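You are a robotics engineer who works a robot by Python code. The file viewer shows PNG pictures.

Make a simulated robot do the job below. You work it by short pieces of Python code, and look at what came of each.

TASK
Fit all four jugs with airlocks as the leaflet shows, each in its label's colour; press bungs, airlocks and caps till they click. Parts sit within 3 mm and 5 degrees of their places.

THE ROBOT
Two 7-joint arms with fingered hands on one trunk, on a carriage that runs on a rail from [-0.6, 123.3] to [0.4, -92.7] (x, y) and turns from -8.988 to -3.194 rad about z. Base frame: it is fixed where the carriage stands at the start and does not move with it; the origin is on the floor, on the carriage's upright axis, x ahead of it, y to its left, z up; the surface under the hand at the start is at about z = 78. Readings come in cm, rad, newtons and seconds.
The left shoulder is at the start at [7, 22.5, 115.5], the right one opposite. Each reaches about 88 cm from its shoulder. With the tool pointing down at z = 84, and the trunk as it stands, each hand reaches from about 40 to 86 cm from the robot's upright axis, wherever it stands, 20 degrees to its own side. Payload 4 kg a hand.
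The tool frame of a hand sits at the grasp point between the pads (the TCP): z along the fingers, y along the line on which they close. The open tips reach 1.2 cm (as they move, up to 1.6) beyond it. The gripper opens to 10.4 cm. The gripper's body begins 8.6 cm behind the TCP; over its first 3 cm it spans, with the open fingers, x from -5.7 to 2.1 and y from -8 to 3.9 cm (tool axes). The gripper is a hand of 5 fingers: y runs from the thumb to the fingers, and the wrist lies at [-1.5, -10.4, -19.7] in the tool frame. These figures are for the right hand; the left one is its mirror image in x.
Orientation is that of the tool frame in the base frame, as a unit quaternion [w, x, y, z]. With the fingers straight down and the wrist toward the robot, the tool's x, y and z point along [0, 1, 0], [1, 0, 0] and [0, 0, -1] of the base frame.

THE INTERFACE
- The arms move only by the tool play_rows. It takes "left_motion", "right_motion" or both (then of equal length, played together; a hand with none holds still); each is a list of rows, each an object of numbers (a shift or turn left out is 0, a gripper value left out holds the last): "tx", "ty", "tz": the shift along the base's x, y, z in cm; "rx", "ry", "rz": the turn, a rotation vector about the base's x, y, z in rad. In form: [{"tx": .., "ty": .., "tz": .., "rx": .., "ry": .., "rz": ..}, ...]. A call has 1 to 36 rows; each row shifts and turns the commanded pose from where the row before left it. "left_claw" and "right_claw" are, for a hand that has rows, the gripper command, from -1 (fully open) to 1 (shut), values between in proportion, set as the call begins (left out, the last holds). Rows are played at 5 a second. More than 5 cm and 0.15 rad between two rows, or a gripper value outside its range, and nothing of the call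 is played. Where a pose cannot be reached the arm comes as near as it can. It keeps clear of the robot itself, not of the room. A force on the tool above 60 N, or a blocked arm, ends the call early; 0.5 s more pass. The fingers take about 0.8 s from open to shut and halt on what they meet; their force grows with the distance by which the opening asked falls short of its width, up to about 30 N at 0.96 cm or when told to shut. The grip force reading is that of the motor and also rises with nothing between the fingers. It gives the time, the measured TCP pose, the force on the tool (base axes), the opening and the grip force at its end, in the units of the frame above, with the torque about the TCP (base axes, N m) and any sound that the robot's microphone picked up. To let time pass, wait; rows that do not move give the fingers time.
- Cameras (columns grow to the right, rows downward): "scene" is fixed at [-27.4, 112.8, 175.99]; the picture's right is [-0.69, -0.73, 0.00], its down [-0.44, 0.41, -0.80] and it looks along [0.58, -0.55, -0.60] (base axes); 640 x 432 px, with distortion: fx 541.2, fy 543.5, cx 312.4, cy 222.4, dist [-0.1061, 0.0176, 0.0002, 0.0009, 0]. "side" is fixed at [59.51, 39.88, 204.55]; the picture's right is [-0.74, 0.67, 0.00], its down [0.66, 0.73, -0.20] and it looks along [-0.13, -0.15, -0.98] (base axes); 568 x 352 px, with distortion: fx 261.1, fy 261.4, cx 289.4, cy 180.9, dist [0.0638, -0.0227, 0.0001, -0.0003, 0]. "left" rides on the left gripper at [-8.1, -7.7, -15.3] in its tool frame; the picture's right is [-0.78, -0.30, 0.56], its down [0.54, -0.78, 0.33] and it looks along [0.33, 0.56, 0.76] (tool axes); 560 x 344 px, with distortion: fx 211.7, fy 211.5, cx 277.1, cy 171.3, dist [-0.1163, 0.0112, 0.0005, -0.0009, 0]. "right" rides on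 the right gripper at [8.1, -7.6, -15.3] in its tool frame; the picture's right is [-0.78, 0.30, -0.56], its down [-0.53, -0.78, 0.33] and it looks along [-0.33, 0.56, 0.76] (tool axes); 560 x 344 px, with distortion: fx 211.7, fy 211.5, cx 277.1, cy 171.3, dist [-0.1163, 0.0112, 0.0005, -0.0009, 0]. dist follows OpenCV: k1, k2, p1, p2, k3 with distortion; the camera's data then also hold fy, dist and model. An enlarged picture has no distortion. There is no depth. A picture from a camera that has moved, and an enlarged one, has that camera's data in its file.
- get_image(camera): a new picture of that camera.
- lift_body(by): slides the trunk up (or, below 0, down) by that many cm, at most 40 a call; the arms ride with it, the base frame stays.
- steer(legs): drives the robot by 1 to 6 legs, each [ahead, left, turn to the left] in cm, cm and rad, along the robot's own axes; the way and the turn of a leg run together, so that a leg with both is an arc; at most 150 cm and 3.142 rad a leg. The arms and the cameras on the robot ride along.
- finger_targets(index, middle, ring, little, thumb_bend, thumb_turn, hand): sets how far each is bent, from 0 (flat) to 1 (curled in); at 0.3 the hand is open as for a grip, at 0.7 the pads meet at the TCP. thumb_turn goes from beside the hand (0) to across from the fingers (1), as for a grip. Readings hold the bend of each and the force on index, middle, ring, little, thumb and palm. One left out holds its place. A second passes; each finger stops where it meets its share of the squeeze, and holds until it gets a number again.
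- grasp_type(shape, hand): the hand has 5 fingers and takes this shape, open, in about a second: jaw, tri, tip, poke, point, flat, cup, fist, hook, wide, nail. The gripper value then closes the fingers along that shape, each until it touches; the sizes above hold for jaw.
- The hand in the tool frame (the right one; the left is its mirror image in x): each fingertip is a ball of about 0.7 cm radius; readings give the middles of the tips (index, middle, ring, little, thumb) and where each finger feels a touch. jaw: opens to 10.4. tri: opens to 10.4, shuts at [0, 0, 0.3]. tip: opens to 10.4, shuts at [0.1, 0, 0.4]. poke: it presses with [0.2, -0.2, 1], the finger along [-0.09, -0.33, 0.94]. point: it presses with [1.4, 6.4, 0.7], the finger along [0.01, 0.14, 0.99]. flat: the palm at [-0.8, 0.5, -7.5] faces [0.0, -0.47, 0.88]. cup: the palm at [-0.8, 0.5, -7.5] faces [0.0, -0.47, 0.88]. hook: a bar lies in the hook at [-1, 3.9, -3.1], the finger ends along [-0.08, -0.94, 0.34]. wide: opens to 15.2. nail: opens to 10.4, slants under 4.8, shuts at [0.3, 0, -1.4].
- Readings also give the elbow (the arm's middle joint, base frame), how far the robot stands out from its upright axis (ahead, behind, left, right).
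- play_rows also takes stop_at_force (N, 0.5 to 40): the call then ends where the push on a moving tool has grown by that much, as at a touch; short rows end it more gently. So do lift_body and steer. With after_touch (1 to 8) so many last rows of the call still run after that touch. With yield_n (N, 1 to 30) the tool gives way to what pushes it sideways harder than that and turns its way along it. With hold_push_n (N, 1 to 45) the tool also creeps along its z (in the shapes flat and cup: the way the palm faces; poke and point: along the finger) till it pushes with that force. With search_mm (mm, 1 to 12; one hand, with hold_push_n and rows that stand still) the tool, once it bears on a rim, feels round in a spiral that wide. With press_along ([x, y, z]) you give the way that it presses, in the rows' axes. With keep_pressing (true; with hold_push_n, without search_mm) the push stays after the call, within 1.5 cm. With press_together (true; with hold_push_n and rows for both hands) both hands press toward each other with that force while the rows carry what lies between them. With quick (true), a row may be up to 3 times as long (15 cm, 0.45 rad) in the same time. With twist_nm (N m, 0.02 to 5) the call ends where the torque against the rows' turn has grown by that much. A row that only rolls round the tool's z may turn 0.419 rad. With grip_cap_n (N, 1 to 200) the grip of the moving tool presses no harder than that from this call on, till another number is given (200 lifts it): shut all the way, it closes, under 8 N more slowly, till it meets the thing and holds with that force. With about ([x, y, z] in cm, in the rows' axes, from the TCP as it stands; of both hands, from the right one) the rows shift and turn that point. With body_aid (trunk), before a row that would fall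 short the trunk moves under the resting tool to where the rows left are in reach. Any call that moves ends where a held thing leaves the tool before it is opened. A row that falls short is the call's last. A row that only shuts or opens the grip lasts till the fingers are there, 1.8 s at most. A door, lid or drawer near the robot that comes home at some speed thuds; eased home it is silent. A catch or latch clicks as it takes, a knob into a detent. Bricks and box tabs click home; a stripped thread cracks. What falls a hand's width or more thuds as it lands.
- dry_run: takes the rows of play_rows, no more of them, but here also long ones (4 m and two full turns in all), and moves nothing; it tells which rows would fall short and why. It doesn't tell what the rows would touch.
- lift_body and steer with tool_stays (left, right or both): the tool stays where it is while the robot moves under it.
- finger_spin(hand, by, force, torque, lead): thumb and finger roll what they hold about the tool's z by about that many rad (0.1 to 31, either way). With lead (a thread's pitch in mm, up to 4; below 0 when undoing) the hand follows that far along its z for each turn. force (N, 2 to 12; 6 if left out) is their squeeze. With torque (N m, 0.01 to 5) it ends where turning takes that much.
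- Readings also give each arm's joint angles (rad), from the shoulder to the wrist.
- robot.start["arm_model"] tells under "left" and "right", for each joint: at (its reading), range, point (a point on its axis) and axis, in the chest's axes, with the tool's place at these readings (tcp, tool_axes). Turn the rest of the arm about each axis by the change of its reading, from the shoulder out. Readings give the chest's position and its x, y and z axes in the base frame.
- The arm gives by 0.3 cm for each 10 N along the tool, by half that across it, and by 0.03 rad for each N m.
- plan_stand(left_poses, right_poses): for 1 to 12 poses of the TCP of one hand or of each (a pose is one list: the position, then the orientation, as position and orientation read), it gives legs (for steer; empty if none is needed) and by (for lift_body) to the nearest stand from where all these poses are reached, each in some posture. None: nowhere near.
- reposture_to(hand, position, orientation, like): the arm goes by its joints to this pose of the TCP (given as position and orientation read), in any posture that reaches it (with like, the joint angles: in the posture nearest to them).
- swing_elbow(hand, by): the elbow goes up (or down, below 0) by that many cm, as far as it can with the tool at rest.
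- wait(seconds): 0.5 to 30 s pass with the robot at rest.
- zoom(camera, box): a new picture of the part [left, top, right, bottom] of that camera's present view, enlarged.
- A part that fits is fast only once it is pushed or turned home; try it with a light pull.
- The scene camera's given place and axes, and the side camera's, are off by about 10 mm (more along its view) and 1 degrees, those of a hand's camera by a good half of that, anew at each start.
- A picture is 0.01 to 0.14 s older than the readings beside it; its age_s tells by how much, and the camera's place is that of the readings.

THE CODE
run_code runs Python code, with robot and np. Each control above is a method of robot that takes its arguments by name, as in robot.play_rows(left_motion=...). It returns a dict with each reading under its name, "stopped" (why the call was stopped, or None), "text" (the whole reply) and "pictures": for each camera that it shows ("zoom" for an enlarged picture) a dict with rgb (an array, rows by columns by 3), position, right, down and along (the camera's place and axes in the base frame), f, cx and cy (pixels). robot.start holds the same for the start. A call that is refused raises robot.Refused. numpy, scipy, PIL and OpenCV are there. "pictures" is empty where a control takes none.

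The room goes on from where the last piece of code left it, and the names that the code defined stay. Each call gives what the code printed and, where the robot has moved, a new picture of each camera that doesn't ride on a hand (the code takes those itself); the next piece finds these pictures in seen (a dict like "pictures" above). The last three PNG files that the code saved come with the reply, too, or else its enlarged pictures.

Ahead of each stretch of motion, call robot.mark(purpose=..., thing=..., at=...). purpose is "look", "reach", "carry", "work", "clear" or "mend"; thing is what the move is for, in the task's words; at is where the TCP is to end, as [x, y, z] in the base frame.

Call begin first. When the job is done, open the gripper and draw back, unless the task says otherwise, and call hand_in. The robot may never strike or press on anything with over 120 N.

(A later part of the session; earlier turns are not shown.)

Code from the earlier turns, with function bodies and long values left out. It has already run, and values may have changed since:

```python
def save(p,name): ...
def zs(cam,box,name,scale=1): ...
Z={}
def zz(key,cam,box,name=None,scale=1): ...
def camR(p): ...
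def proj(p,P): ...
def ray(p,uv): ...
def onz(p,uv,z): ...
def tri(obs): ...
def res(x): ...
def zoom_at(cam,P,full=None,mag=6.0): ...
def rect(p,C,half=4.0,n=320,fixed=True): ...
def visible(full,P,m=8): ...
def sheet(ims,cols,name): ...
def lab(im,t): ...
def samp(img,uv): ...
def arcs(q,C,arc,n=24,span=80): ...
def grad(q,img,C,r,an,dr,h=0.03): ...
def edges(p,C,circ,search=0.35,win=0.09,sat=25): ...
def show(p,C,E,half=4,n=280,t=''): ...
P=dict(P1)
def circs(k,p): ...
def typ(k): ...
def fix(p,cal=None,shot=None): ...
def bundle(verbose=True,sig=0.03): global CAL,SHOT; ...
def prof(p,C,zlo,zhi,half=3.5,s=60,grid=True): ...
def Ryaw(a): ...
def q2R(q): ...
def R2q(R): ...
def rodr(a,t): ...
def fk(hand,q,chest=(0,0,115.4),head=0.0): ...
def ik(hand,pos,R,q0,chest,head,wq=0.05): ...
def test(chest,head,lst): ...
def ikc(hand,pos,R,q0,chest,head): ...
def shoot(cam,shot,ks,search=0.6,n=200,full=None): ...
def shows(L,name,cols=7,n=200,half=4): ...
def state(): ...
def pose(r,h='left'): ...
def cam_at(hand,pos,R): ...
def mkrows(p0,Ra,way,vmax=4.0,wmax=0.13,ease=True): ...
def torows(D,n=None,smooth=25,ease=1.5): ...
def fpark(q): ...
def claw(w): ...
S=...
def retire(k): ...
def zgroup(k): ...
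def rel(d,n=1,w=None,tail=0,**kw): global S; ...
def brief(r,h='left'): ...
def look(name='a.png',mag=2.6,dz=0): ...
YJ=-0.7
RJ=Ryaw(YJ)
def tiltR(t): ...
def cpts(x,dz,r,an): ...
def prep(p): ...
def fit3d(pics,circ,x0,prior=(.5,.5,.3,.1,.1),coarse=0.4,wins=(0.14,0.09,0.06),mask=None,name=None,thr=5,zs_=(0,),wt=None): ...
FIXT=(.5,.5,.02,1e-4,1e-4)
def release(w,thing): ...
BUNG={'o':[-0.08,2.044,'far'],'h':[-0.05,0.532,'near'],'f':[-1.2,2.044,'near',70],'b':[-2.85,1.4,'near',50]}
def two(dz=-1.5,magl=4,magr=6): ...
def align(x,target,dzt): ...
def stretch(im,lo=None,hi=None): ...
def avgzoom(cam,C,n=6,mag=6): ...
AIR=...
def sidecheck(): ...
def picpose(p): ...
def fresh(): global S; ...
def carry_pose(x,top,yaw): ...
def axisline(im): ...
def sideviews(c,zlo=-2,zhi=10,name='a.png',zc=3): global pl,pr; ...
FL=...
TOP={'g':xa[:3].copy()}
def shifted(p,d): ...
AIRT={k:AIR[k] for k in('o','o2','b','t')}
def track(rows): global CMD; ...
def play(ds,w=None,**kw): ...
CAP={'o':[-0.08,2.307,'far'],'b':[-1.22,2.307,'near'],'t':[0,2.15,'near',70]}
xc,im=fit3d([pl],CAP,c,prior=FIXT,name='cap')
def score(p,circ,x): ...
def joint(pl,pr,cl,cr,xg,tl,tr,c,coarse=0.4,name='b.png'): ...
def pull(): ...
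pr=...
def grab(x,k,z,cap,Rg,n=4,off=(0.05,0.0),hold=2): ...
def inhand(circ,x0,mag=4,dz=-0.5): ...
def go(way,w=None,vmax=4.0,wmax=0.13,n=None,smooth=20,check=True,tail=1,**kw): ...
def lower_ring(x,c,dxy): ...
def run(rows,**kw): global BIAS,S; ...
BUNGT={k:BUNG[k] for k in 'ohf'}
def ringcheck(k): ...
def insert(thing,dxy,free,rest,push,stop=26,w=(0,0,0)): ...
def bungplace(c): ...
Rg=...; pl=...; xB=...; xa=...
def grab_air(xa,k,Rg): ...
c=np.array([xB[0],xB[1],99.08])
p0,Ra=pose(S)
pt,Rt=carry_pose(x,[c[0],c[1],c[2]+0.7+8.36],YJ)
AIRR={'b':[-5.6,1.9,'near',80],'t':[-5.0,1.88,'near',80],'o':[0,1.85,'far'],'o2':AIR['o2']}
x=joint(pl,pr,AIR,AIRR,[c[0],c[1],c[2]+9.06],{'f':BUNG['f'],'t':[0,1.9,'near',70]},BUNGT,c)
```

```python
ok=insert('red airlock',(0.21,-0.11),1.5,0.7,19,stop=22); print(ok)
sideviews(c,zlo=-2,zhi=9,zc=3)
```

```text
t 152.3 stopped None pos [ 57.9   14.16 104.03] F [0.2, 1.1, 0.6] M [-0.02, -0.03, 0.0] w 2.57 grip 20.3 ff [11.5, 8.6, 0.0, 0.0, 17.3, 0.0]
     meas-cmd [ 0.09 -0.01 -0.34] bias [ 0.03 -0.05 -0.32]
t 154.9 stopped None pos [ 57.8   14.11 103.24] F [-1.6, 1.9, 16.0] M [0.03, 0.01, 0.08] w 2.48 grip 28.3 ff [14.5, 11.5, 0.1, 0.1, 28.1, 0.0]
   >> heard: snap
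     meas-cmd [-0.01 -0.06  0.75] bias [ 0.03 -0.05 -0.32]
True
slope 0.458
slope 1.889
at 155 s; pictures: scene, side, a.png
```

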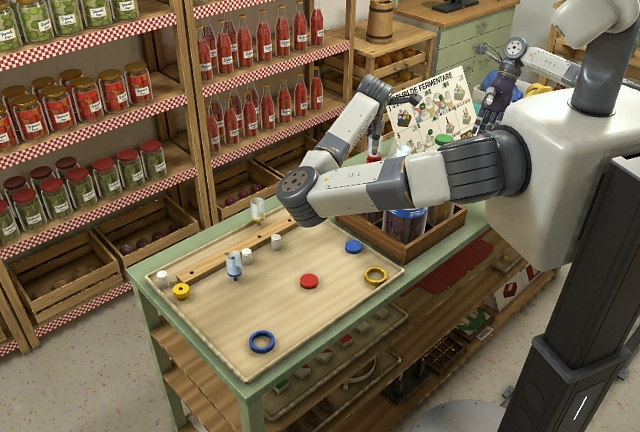

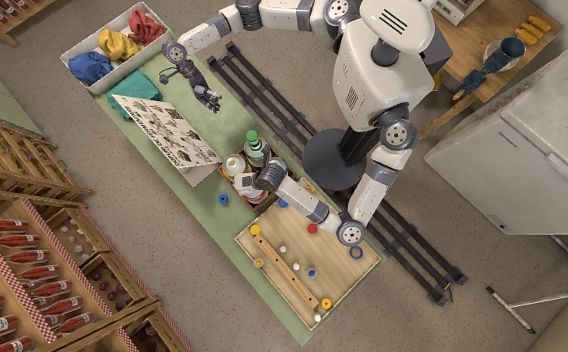

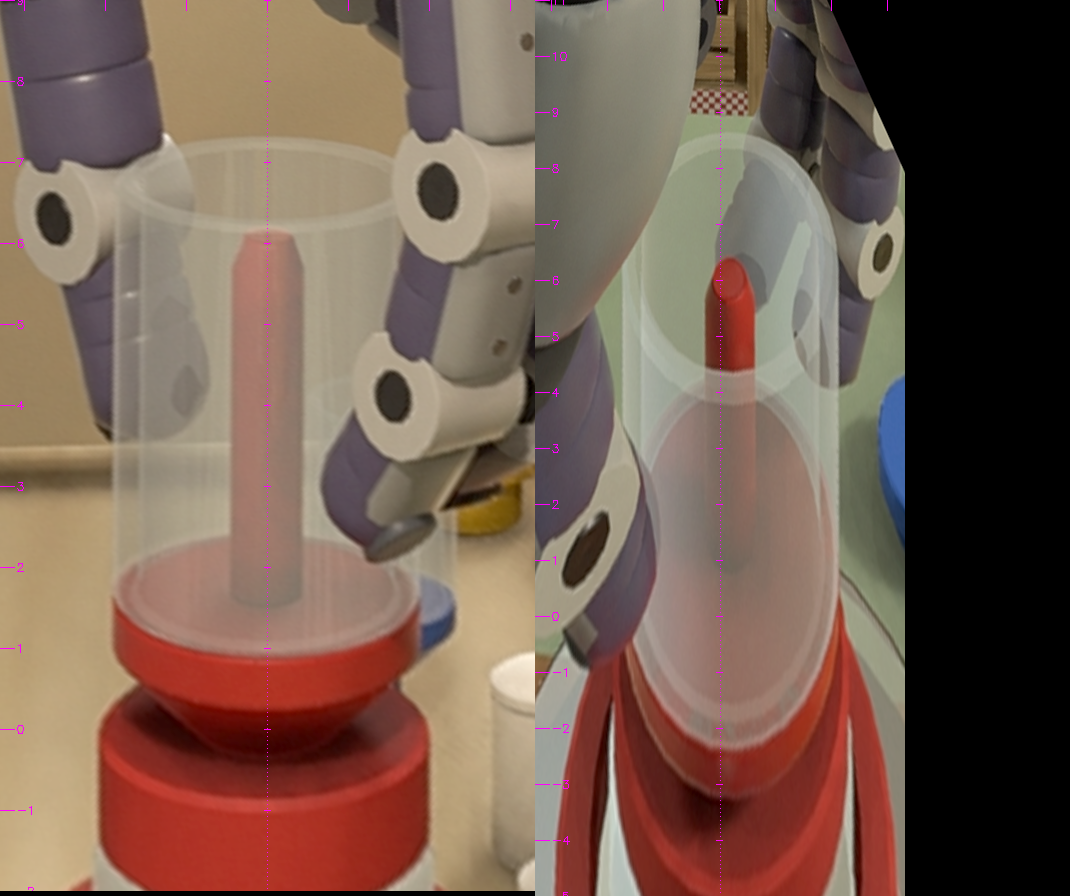

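```python
for a,b in [((364,76),(226,197)),((300,110),(253,228)),((153,188),(310,293))]: print('rack hole',tri([(fix(Z['sc_tray']),a),(fix(Z['sd_tray']),b)])[0])
def airplace(c):
    pr=zoom_at('right',[c[0],c[1],103],mag=5); pr['shot']='right2'; ps=zoom_at('side',[c[0],c[1],105.8])
    return fit3d([pr,ps],[AIRT,{k:AIR[k] for k in('o','p')}],[c[0],c[1],105.82],prior=(.3,.3,.2,.02,.02),coarse=0.28,name='air R+side')
cj=c.copy()
if pull():
    release(5.2,'red airlock')
    p0,Ra=fresh(); c=P['fl3']; Rg=Ryaw(-0.8)
    robot.mark(purpose='reach',thing='float',at=[c[0],c[1],82.5])
    go([(p0+[0,0,7],Ra),([62,27,106],RJ),([c[0],c[1]-2,95],Rg),([c[0],c[1],91],Rg),([c[0],c[1],85.2],Rg)],tail=2)
    print(S['left_joint angles'],S['left_elbow'])
    pl=zoom_at('left',c+[0,0,-1.5],mag=4); xf,im=fit3d([pl],FL,c,prior=FIXT,name='float'); print(c,fresh()[0])
    xA,im2=airplace(cj); TOP['r']=xA[:3].copy(); sheet(im+im2,2,'a.png')
```

```text
rack hole [71.14 33.42 80.52]
rack hole [71.02 44.34 80.61]
rack hole [70.79 66.42 80.73]
t 156.7 stopped None pos [ 57.93  14.21 103.35] F [-1.4, 0.0, -6.6] M [0.0, -0.05, -0.04] w 2.25 grip 28.4 ff [15.2, 8.4, 0.1, 0.0, 24.4, 0.0]
     meas-cmd [ 0.12  0.04 -0.48] bias [ 0.03 -0.05 -0.32]
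pull holds 0.11
t 159.1 stopped None pos [ 57.93  14.19 103.35] F [-0.6, 0.4, 0.8] M [0.01, 0.02, 0.03] w 5.22 grip 0.0 ff [0.0, 0.0, 0.1, 0.1, 0.0, 0.0]
     meas-cmd [ 0.12  0.02 -0.48] bias [ 0.03 -0.05 -0.32]
t 162.4 stopped None pos [65.9  42.71 85.18] F [0.4, 0.3, -0.8] M [-0.03, 0.0, 0.0] w 5.22 grip 0.1 ff [0.0, 0.0, 0.1, 0.1, 0.1, 0.1]
     meas-cmd [ 0.19  0.04 -0.39] bias [ 0.08 -0.03 -0.34]
[0.449, 1.133, -0.717, 1.484, 1.405, -0.696, -0.353] [32.51, 66.34, 113.1]
float pos [65.85 42.46 82.6 ] tilt deg [-0. -0.] sd [0.02 0.01 0.02] [0.01 0.01] inl 53/67
[65.71 42.61 82.6 ] [65.87 42.68 85.26]
air R+side pos [ 57.81  13.87 105.84] tilt deg [-0.53  0.49] sd [0.01 0.01 0.01] [0.18 0.21] inl 125/160
at 162 s; pictures: scene, side, a.png
```

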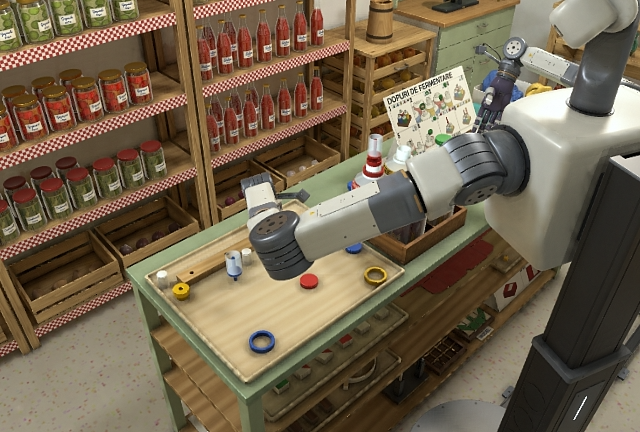

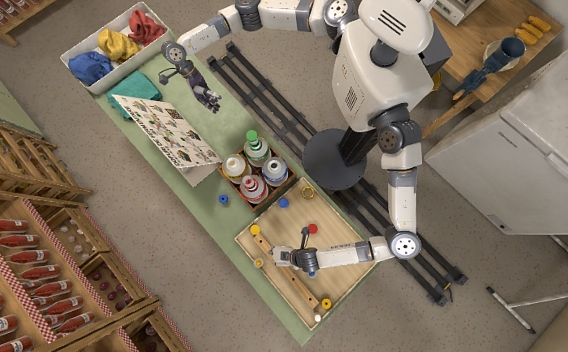

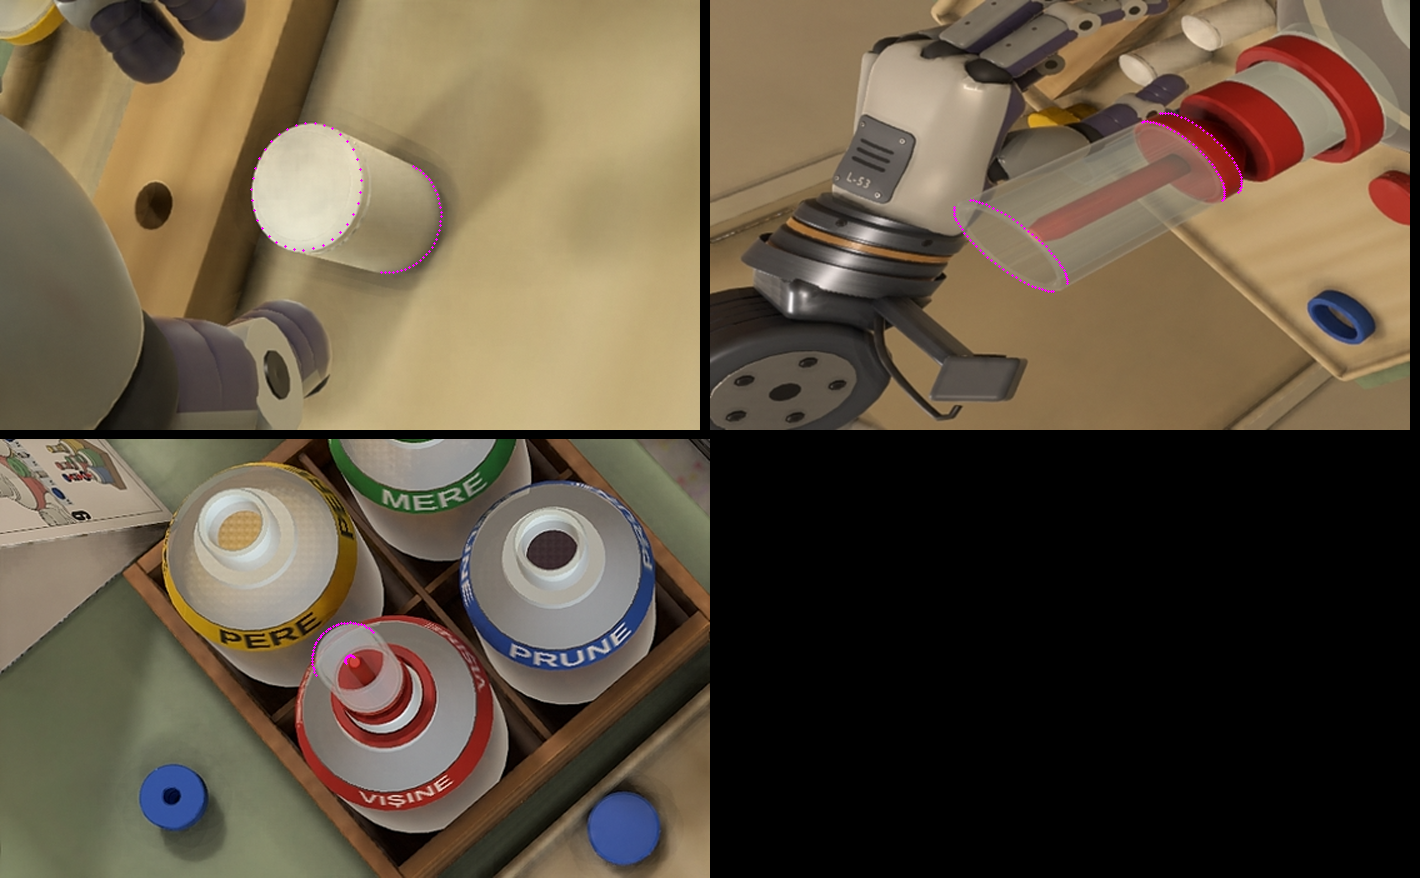

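```python
def do_float_carry(k,xf,Rg,col,mid):
    global x,c
    grab(xf,k,82.5,8,Rg,off=(0.05,-0.1)); x=inhand(FL,xf,mag=4.5,dz=-1)
    assert S['left_finger_force']>2 and 1.0<S['left_width']<2.6
    c=TOP[col]; x[3:]*=0.5; p0,Ra=pose(S)
    pt,Rt=carry_pose(x,[c[0],c[1],c[2]+4.7],YJ); print(pt)
    robot.mark(purpose='carry',thing='float',at=[pt[0],pt[1],pt[2]-3.2])
    go([(p0+[0,0,12],Ra)]+mid+[(pt+[0.5,2.5,3.7],Rt),(pt+[0,0,3.5],Rt),(pt,Rt)],tail=2)
    print(S['left_joint angles'],S['left_elbow'])
    sideviews(c,zlo=-6,zhi=6,zc=1)
    x=joint(pl,pr,FL,FL,[c[0],c[1],c[2]+4.7],{k:AIR[k] for k in('o2','b','t')},AIRT,c)
    print('bottom offset',cpts(x,-4,0,np.array([0.]))[0]-c)
TOP['r'][:]=[57.72,13.97,105.83]
do_float_carry('fl3',xf,Rg,'r',[([61,28,109],RJ)])
```

```text
t 163.6 stopped None pos [65.82 42.29 82.54] F [0.0, 0.2, 0.4] M [0.0, -0.02, -0.01] w 5.22 grip 0.1 ff [0.0, 0.0, 0.1, 0.1, 0.0, 0.1]
     meas-cmd [ 0.1  -0.15 -0.29] bias [ 0.08 -0.06 -0.32]
t 165.5 stopped None pos [65.85 42.32 82.59] F [-0.3, 0.2, 0.1] M [0.0, -0.02, -0.02] w 1.46 grip 6.0 ff [4.3, 2.5, 0.0, 0.1, 7.1, 0.1]
     meas-cmd [ 0.13 -0.12 -0.24] bias [ 0.08 -0.06 -0.32]
[[-0.88, 1.36, 0.49], [0.87, 1.5, 0.44], [2.48, -0.77, -5.91], [3.62, -0.83, -6.41], [0.08, -1.9, 0.36]]
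held pos [66.06 42.39 82.63] tilt deg [1.32 1.69] sd [0.03 0.01 0.04] [0.31 0.33] inl 63/67
in hand [ 0.25  0.14 -0.07]
[ 57.45  13.87 110.46]
t 169.1 stopped None pos [ 57.47  13.96 110.6 ] F [0.4, 0.2, 0.1] M [0.0, 0.0, 0.01] w 1.47 grip 8.6 ff [6.8, 4.5, 0.0, 0.0, 9.2, 0.0]
     meas-cmd [ 0.09  0.01 -0.17] bias [ 0.09 -0.04 -0.28]
[1.108, 0.661, -0.873, 1.95, 0.911, -1.545, 0.649] [45.15, 50.15, 115.27]
slope 0.293
slope 1.701
target L pos [ 57.64  13.92 105.83] tilt deg [-0.  0.] sd [0.01 0.01 0.02] [0.01 0.01] inl 66/75
target R pos [ 57.79  13.79 105.85] tilt deg [-0. -0.] sd [0.01 0.04 0.01] [0.01 0.01] inl 94/120
part L pos [ 57.63  14.09 110.66] tilt deg [ 2.87 -0.5 ] sd [0.05 0.02 0.06] [0.31 0.35] inl 63/65
   along ray 0.02, side -0.06
part L+R pos [ 57.63  14.09 110.64] tilt deg [ 2.96 -0.5 ] sd [0.01 0.01 0.01] [0.29 0.28] inl 97/111
offset of top [-0.09  0.12] height 4.81
bottom offset [-0.06  0.32  0.81]
at 169 s; pictures: scene, side, c.png, a.png, b.png
```

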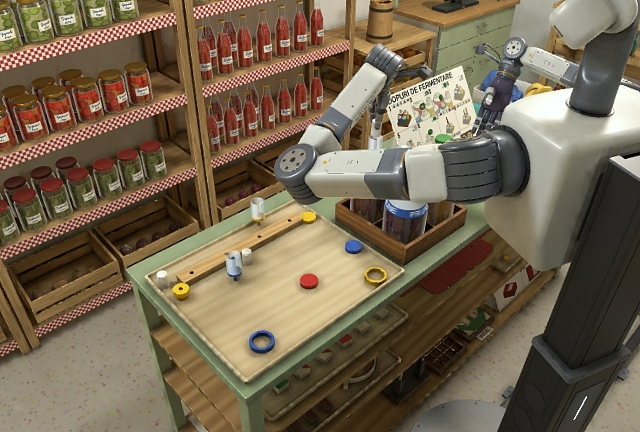

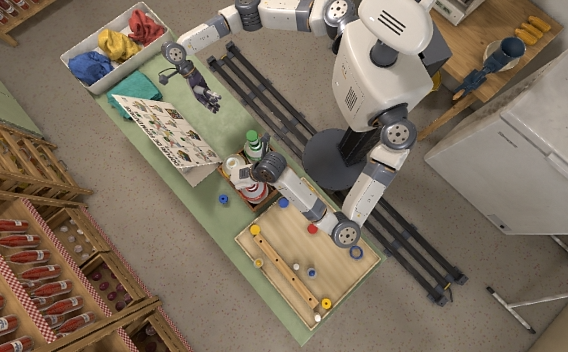

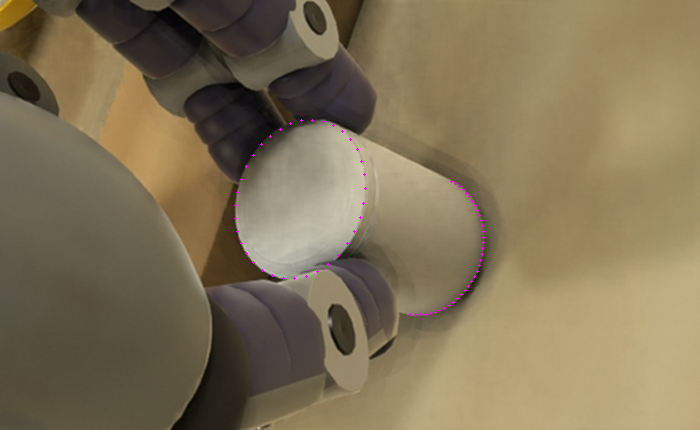

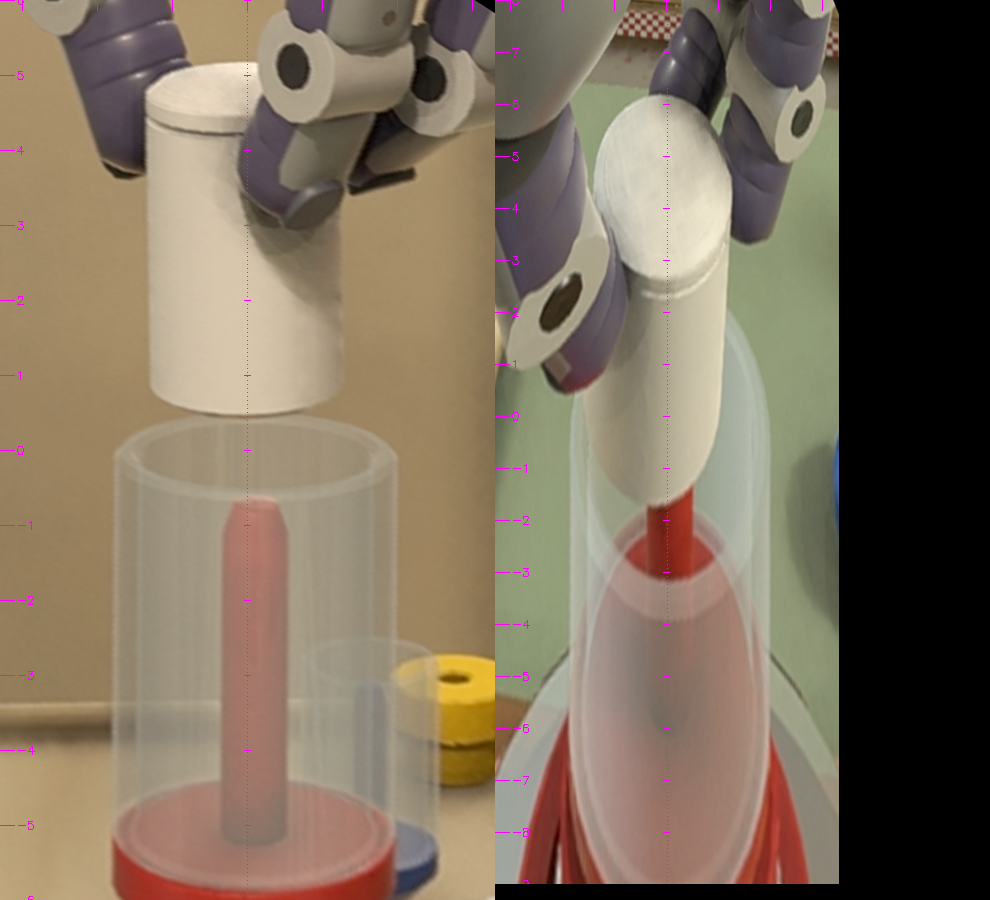

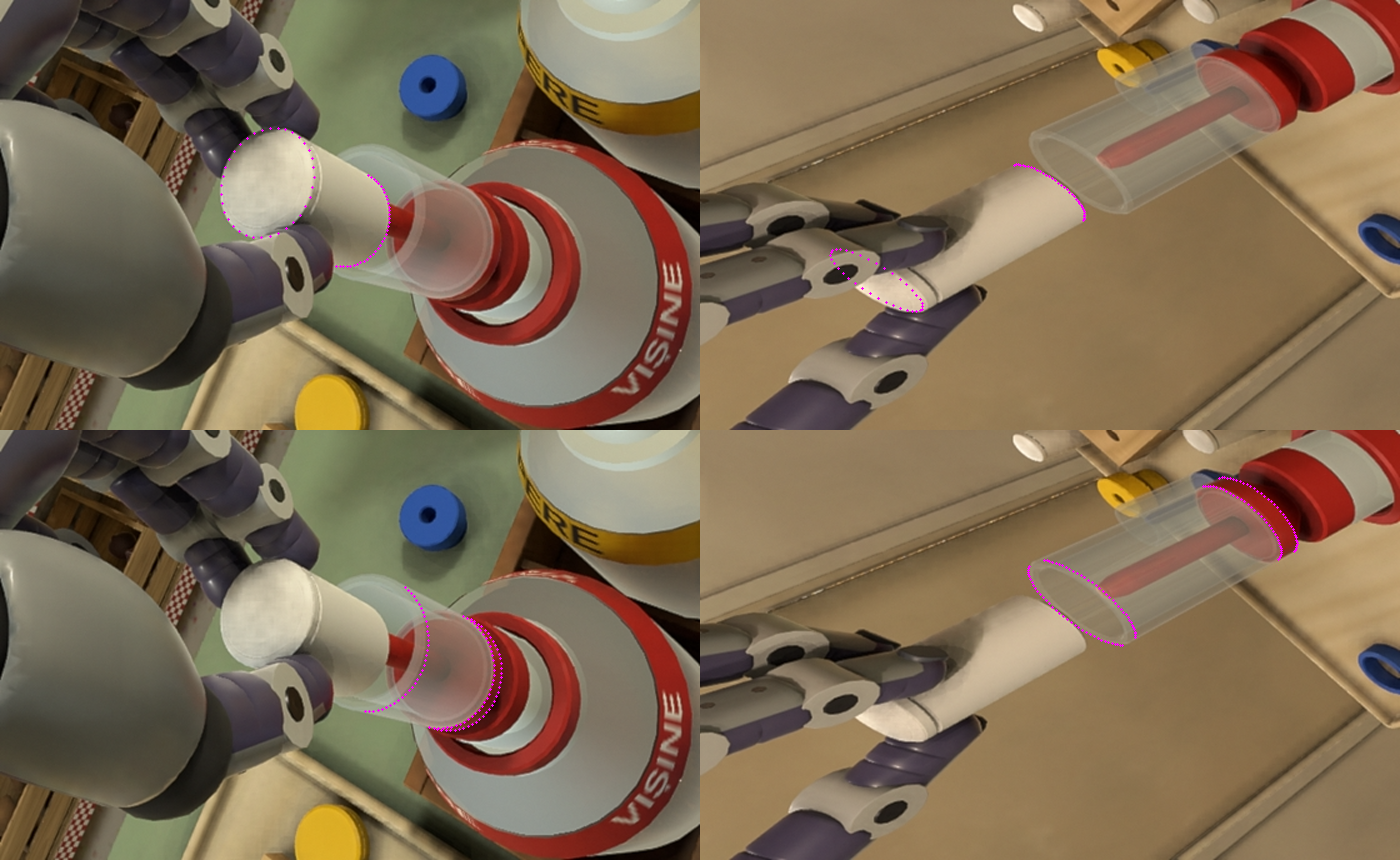

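```python
d,w=align(x,c,0)
play([np.r_[d*.5+[0,0,-0.15],w*.5],np.r_[d*.5+[0,0,-0.2],w*.5],(0,0,-0.25),(0,0,0)])
def float_meas(h):
    global x
    sideviews(c,zlo=-6,zhi=6,zc=1)
    x=joint(pl,pr,FL,FL,[c[0],c[1],c[2]+h],{k:AIR[k] for k in('o2','b','t')},AIRT,c)
    print('bottom offset',cpts(x,-4,0,np.array([0.]))[0]-c)
float_meas(4.2)
```

```text
shift [ 0.09 -0.12  0.  ] turn deg [-2.96  0.5  -0.  ]
t 170.1 stopped None pos [ 57.54  13.92 110.04] F [-0.6, -0.9, 0.3] M [0.01, 0.0, 0.0] w 1.47 grip 8.3 ff [6.9, 4.4, 0.0, 0.0, 9.2, 0.0]
     meas-cmd [ 0.07  0.09 -0.13] bias [ 0.08 -0.   -0.23]
slope 0.293
slope 1.696
target L pos [ 57.63  14.08 105.83] tilt deg [-0.  0.] sd [0.01 0.01 0.02] [0.01 0.01] inl 69/80
target R pos [ 57.8   13.8  105.84] tilt deg [-0. -0.] sd [0.01 0.04 0.02] [0.01 0.01] inl 80/99
part L pos [ 57.73  13.93 110.15] tilt deg [ 0.14 -0.38] sd [0.05 0.01 0.06] [0.29 0.33] inl 66/67
   along ray 0.02, side -0.06
part L+R pos [ 57.75  13.93 110.12] tilt deg [ 0.11 -0.32] sd [0.01 0.01 0.01] [0.27 0.27] inl 104/111
offset of top [ 0.03 -0.04] height 4.29
bottom offset [ 0.05 -0.03  0.29]
at 170 s; pictures: scene, side, a.png, b.png
```

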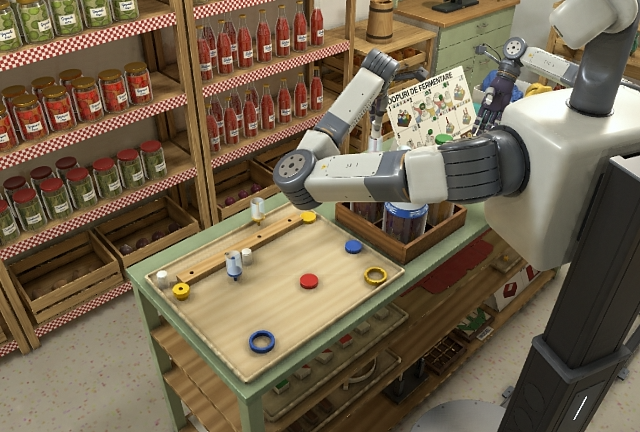

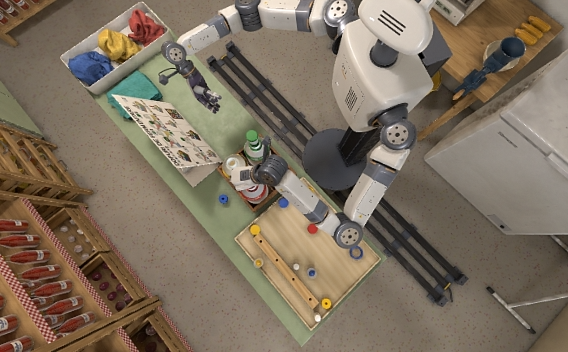

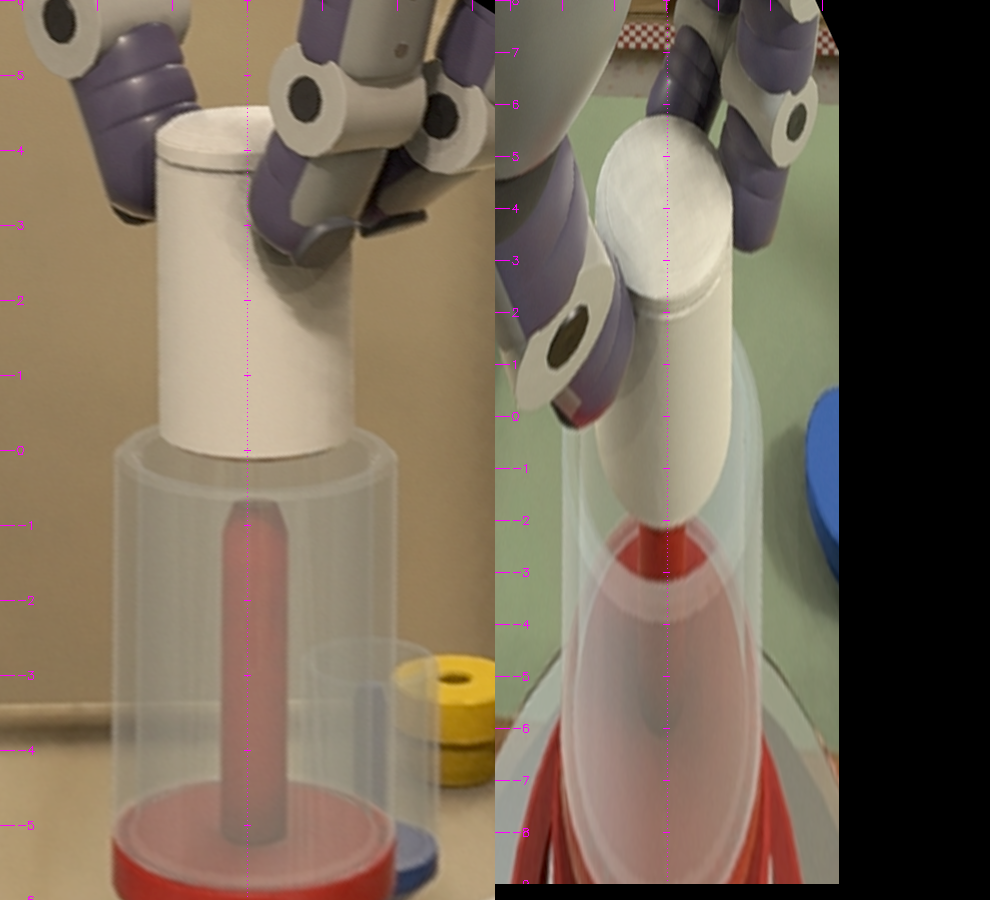

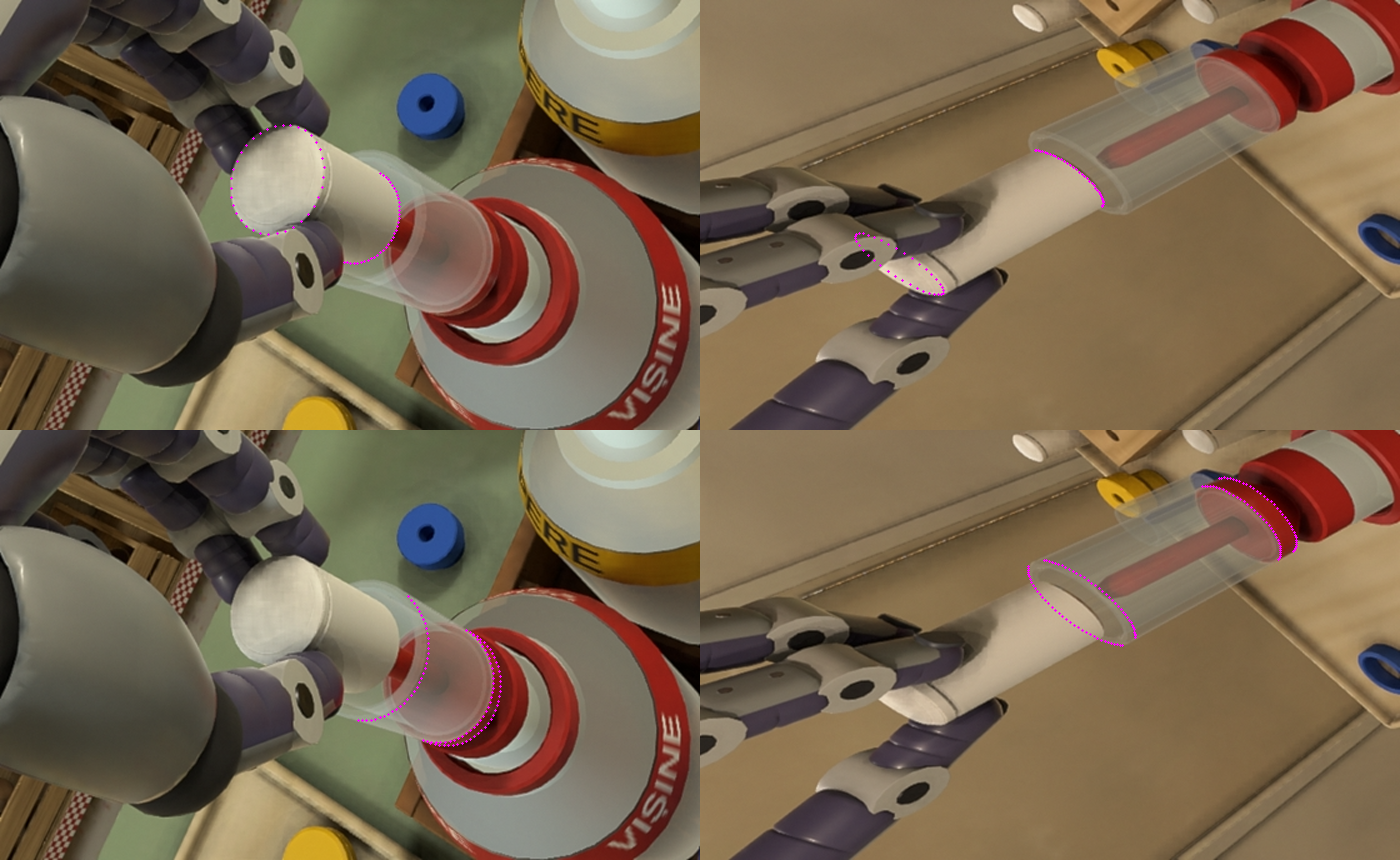

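```python
def lower_float(D,dxy=(0,0)):
    play([(dxy[0],dxy[1],-0.3)]+[(0,0,-(D-0.5)/5)]*5+[(0,0,-0.2)],stop_at_force=2.5)
    sideviews(c,zlo=-6,zhi=4,zc=-1)
lower_float(2.62)
```

```text
t 171.9 stopped None pos [ 57.46  13.78 107.29] F [0.1, -0.5, 0.6] M [-0.02, 0.01, -0.01] w 1.4 grip 8.1 ff [7.0, 3.9, 0.0, 0.0, 8.4, 0.1]
     meas-cmd [-0.01 -0.05 -0.26] bias [ 0.06 -0.02 -0.24]
slope 0.293
slope 1.492
at 172 s; pictures: scene, side, a.png
```

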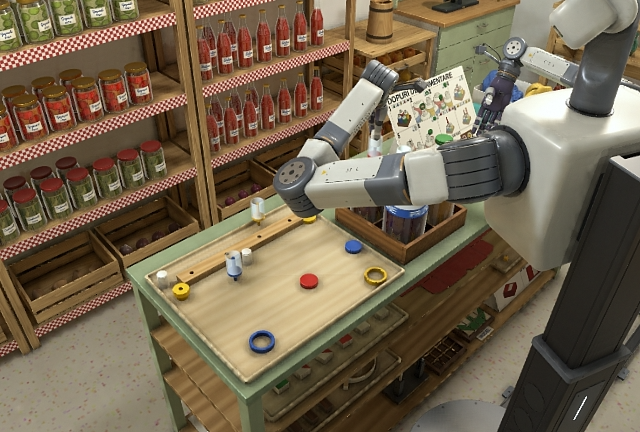

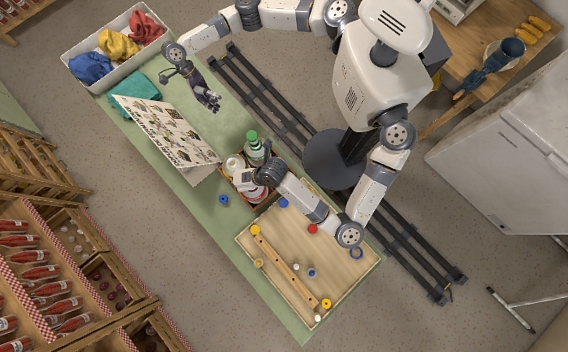

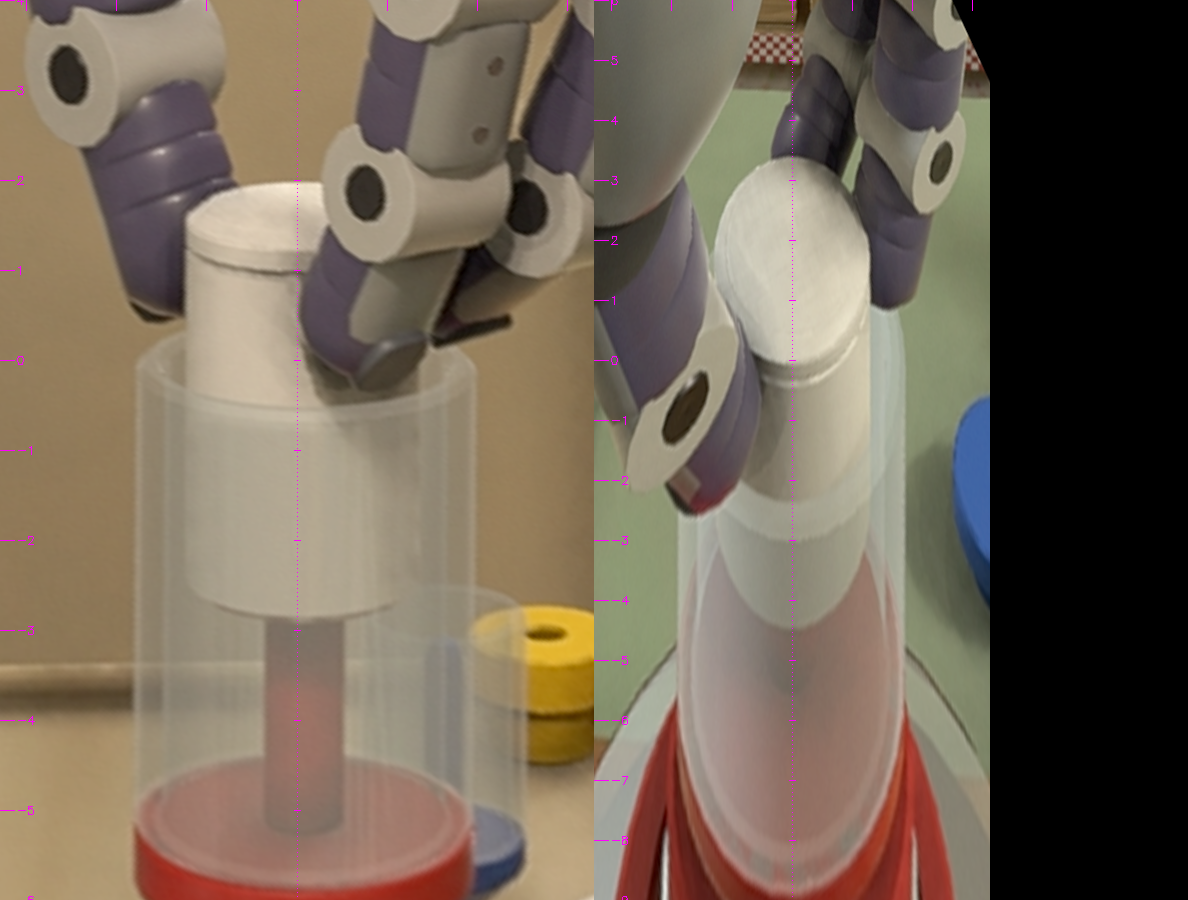

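```python
def to_cap(col,name,Rg,mid,w=6.3):
    global xc,c,pl
    release(w,'float')
    sideviews(TOP[col],zlo=-7,zhi=3,zc=-2,name='b.png')
    p0,Ra=fresh(); c=P['cap_'+col]
    robot.mark(purpose='reach',thing=name,at=[c[0],c[1],79.9])
    go([(p0+[0,0,3.8],Ra)]+mid+[([c[0],c[1],88],Rg),([c[0],c[1],82.7],Rg)],tail=2)
    print(S['left_joint angles'],S['left_elbow'])
    pl=zoom_at('left',c+[0,0,-0.5],mag=3.5); xc,im=fit3d([pl],CAP,c,prior=FIXT,name='cap'); print(c,fresh()[0]); sheet(im,1,'a.png')
to_cap('r','red cap',RJ,[([56,27,108],RJ),([51,42,95],RJ)])
```

```text
t 173.6 stopped None pos [ 57.46  13.77 107.3 ] F [1.4, 0.2, -0.1] M [0.03, -0.02, 0.0] w 6.26 grip 0.1 ff [0.1, 0.0, 0.0, 0.0, 0.1, 0.0]
     meas-cmd [-0.01 -0.06 -0.25] bias [ 0.06 -0.02 -0.24]
slope 0.293
slope 1.492
t 177.1 stopped None pos [49.34 45.03 82.69] F [-0.9, 0.2, -0.7] M [-0.01, 0.0, 0.03] w 6.26 grip 0.1 ff [0.0, 0.0, 0.1, 0.1, 0.1, 0.1]
     meas-cmd [-0.06 -0.06 -0.23] bias [ 0.02 -0.03 -0.23]
[0.234, 1.529, -1.056, 1.998, 0.483, -0.286, 0.831] [27.76, 71.8, 124.02]
cap pos [49.6  45.14 79.86] tilt deg [0. 0.] sd [0.01 0.01 0.02] [0.01 0.01] inl 74/94
[49.49 45.11 79.85] [49.19 45.15 82.67]
at 177 s; pictures: scene, side, b.png, a.png
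```

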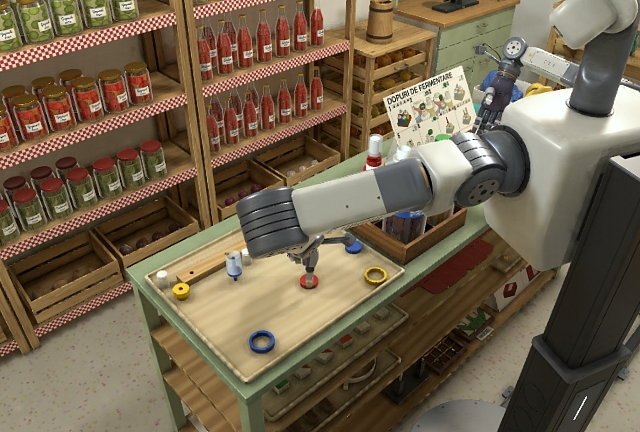

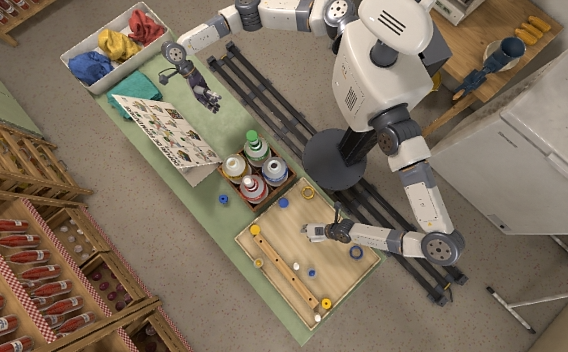

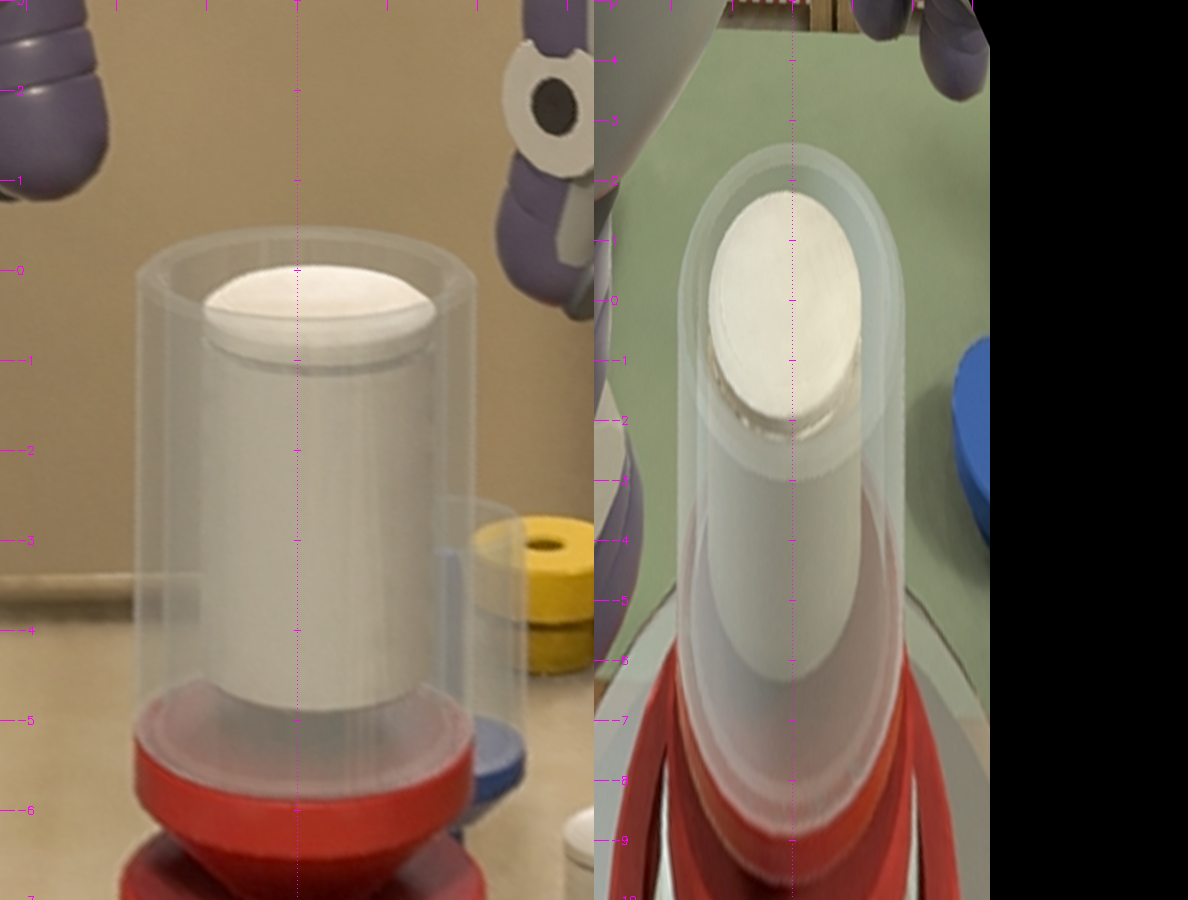

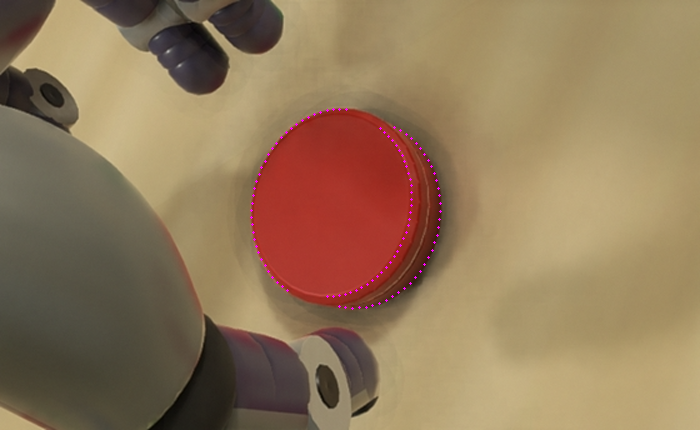

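```python
def do_cap_carry(col,name,xc,Rg,mid,lift=(0,0,12)):
    global x,c
    grab(xc,'cap_'+col,79.92,26,Rg); x=inhand(CAP,xc,mag=4.5)
    assert S['left_finger_force']>12 and 2.8<S['left_width']<4.6
    c=TOP[col]; x[3:]*=0.4; p0,Ra=pose(S)
    pt,Rt=carry_pose(x,[c[0],c[1],c[2]+2.0],YJ); print(pt)
    robot.mark(purpose='carry',thing=name,at=[pt[0],pt[1],pt[2]-1.4])
    go([(p0+lift,Ra)]+mid+[(pt+[0,2.5,3.7],Rt),(pt+[0,0,3.5],Rt),(pt,Rt)],tail=2)
    print(S['left_joint angles'],S['left_elbow'])
    sideviews(c,zlo=-6,zhi=4,zc=-1)
    x=joint(pl,pr,CAP,CAP,[c[0],c[1],c[2]+2.0],{k:AIR[k] for k in('b','t')},AIRT,c)
TOP['r'][:]=[57.76,13.97,105.83]
do_cap_carry('r','red cap',xc,RJ,[([55,30,106],RJ)])
```

```text
t 178.3 stopped None pos [49.54 44.91 79.88] F [-0.2, 0.4, -0.2] M [0.01, 0.01, -0.02] w 6.26 grip 0.1 ff [0.1, 0.0, 0.0, 0.0, 0.0, 0.0]
     meas-cmd [-0.02 -0.18 -0.28] bias [ 0.01 -0.08 -0.25]
t 180.1 stopped None pos [49.54 44.87 79.91] F [0.3, 0.1, 0.3] M [-0.01, -0.04, -0.01] w 3.42 grip 25.9 ff [12.2, 12.8, 0.0, 0.1, 24.6, 0.0]
     meas-cmd [-0.02 -0.22 -0.25] bias [ 0.01 -0.08 -0.25]
[[-0.9, 2.6, 0.43], [0.95, 2.46, 0.41], [2.43, -0.72, -6.06], [3.63, -0.79, -6.64], [-0.01, -2.79, 0.29]]
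held pos [49.69 44.91 79.88] tilt deg [0.41 1.26] sd [0.03 0.01 0.04] [0.56 0.44] inl 81/91
in hand [ 0.03  0.22 -0.05]
[ 57.57  14.08 107.78]
t 183.7 stopped None pos [ 57.61  13.96 107.81] F [-1.0, 0.3, -0.5] M [0.0, 0.01, -0.01] w 3.3 grip 26.5 ff [13.8, 13.0, 0.0, 0.0, 25.2, 0.0]
     meas-cmd [ 0.03 -0.2  -0.24] bias [ 0.01 -0.11 -0.25]
[1.031, 0.651, -0.857, 1.939, 0.859, -1.52, 0.621] [44.26, 50.05, 113.51]
slope 0.293
slope 1.516
target L pos [ 57.67  13.88 105.83] tilt deg [0. 0.] sd [0.01 0.01 0.02] [0.01 0.01] inl 63/67
target R pos [ 57.82  13.83 105.83] tilt deg [ 0. -0.] sd [0.01 0.04 0.02] [0.01 0.01] inl 64/77
part L pos [ 57.88  14.03 107.83] tilt deg [0.17 0.98] sd [0.03 0.01 0.05] [0.59 0.49] inl 83/92
   along ray 0.06, side -0.12
part L+R pos [ 57.86  14.04 107.81] tilt deg [ 0.45 -0.78] sd [0.01 0.01 0.01] [0.18 0.24] inl 105/145
offset of top [0.1  0.07] height 1.98
at 184 s; pictures: scene, side, c.png, a.png, b.png
```

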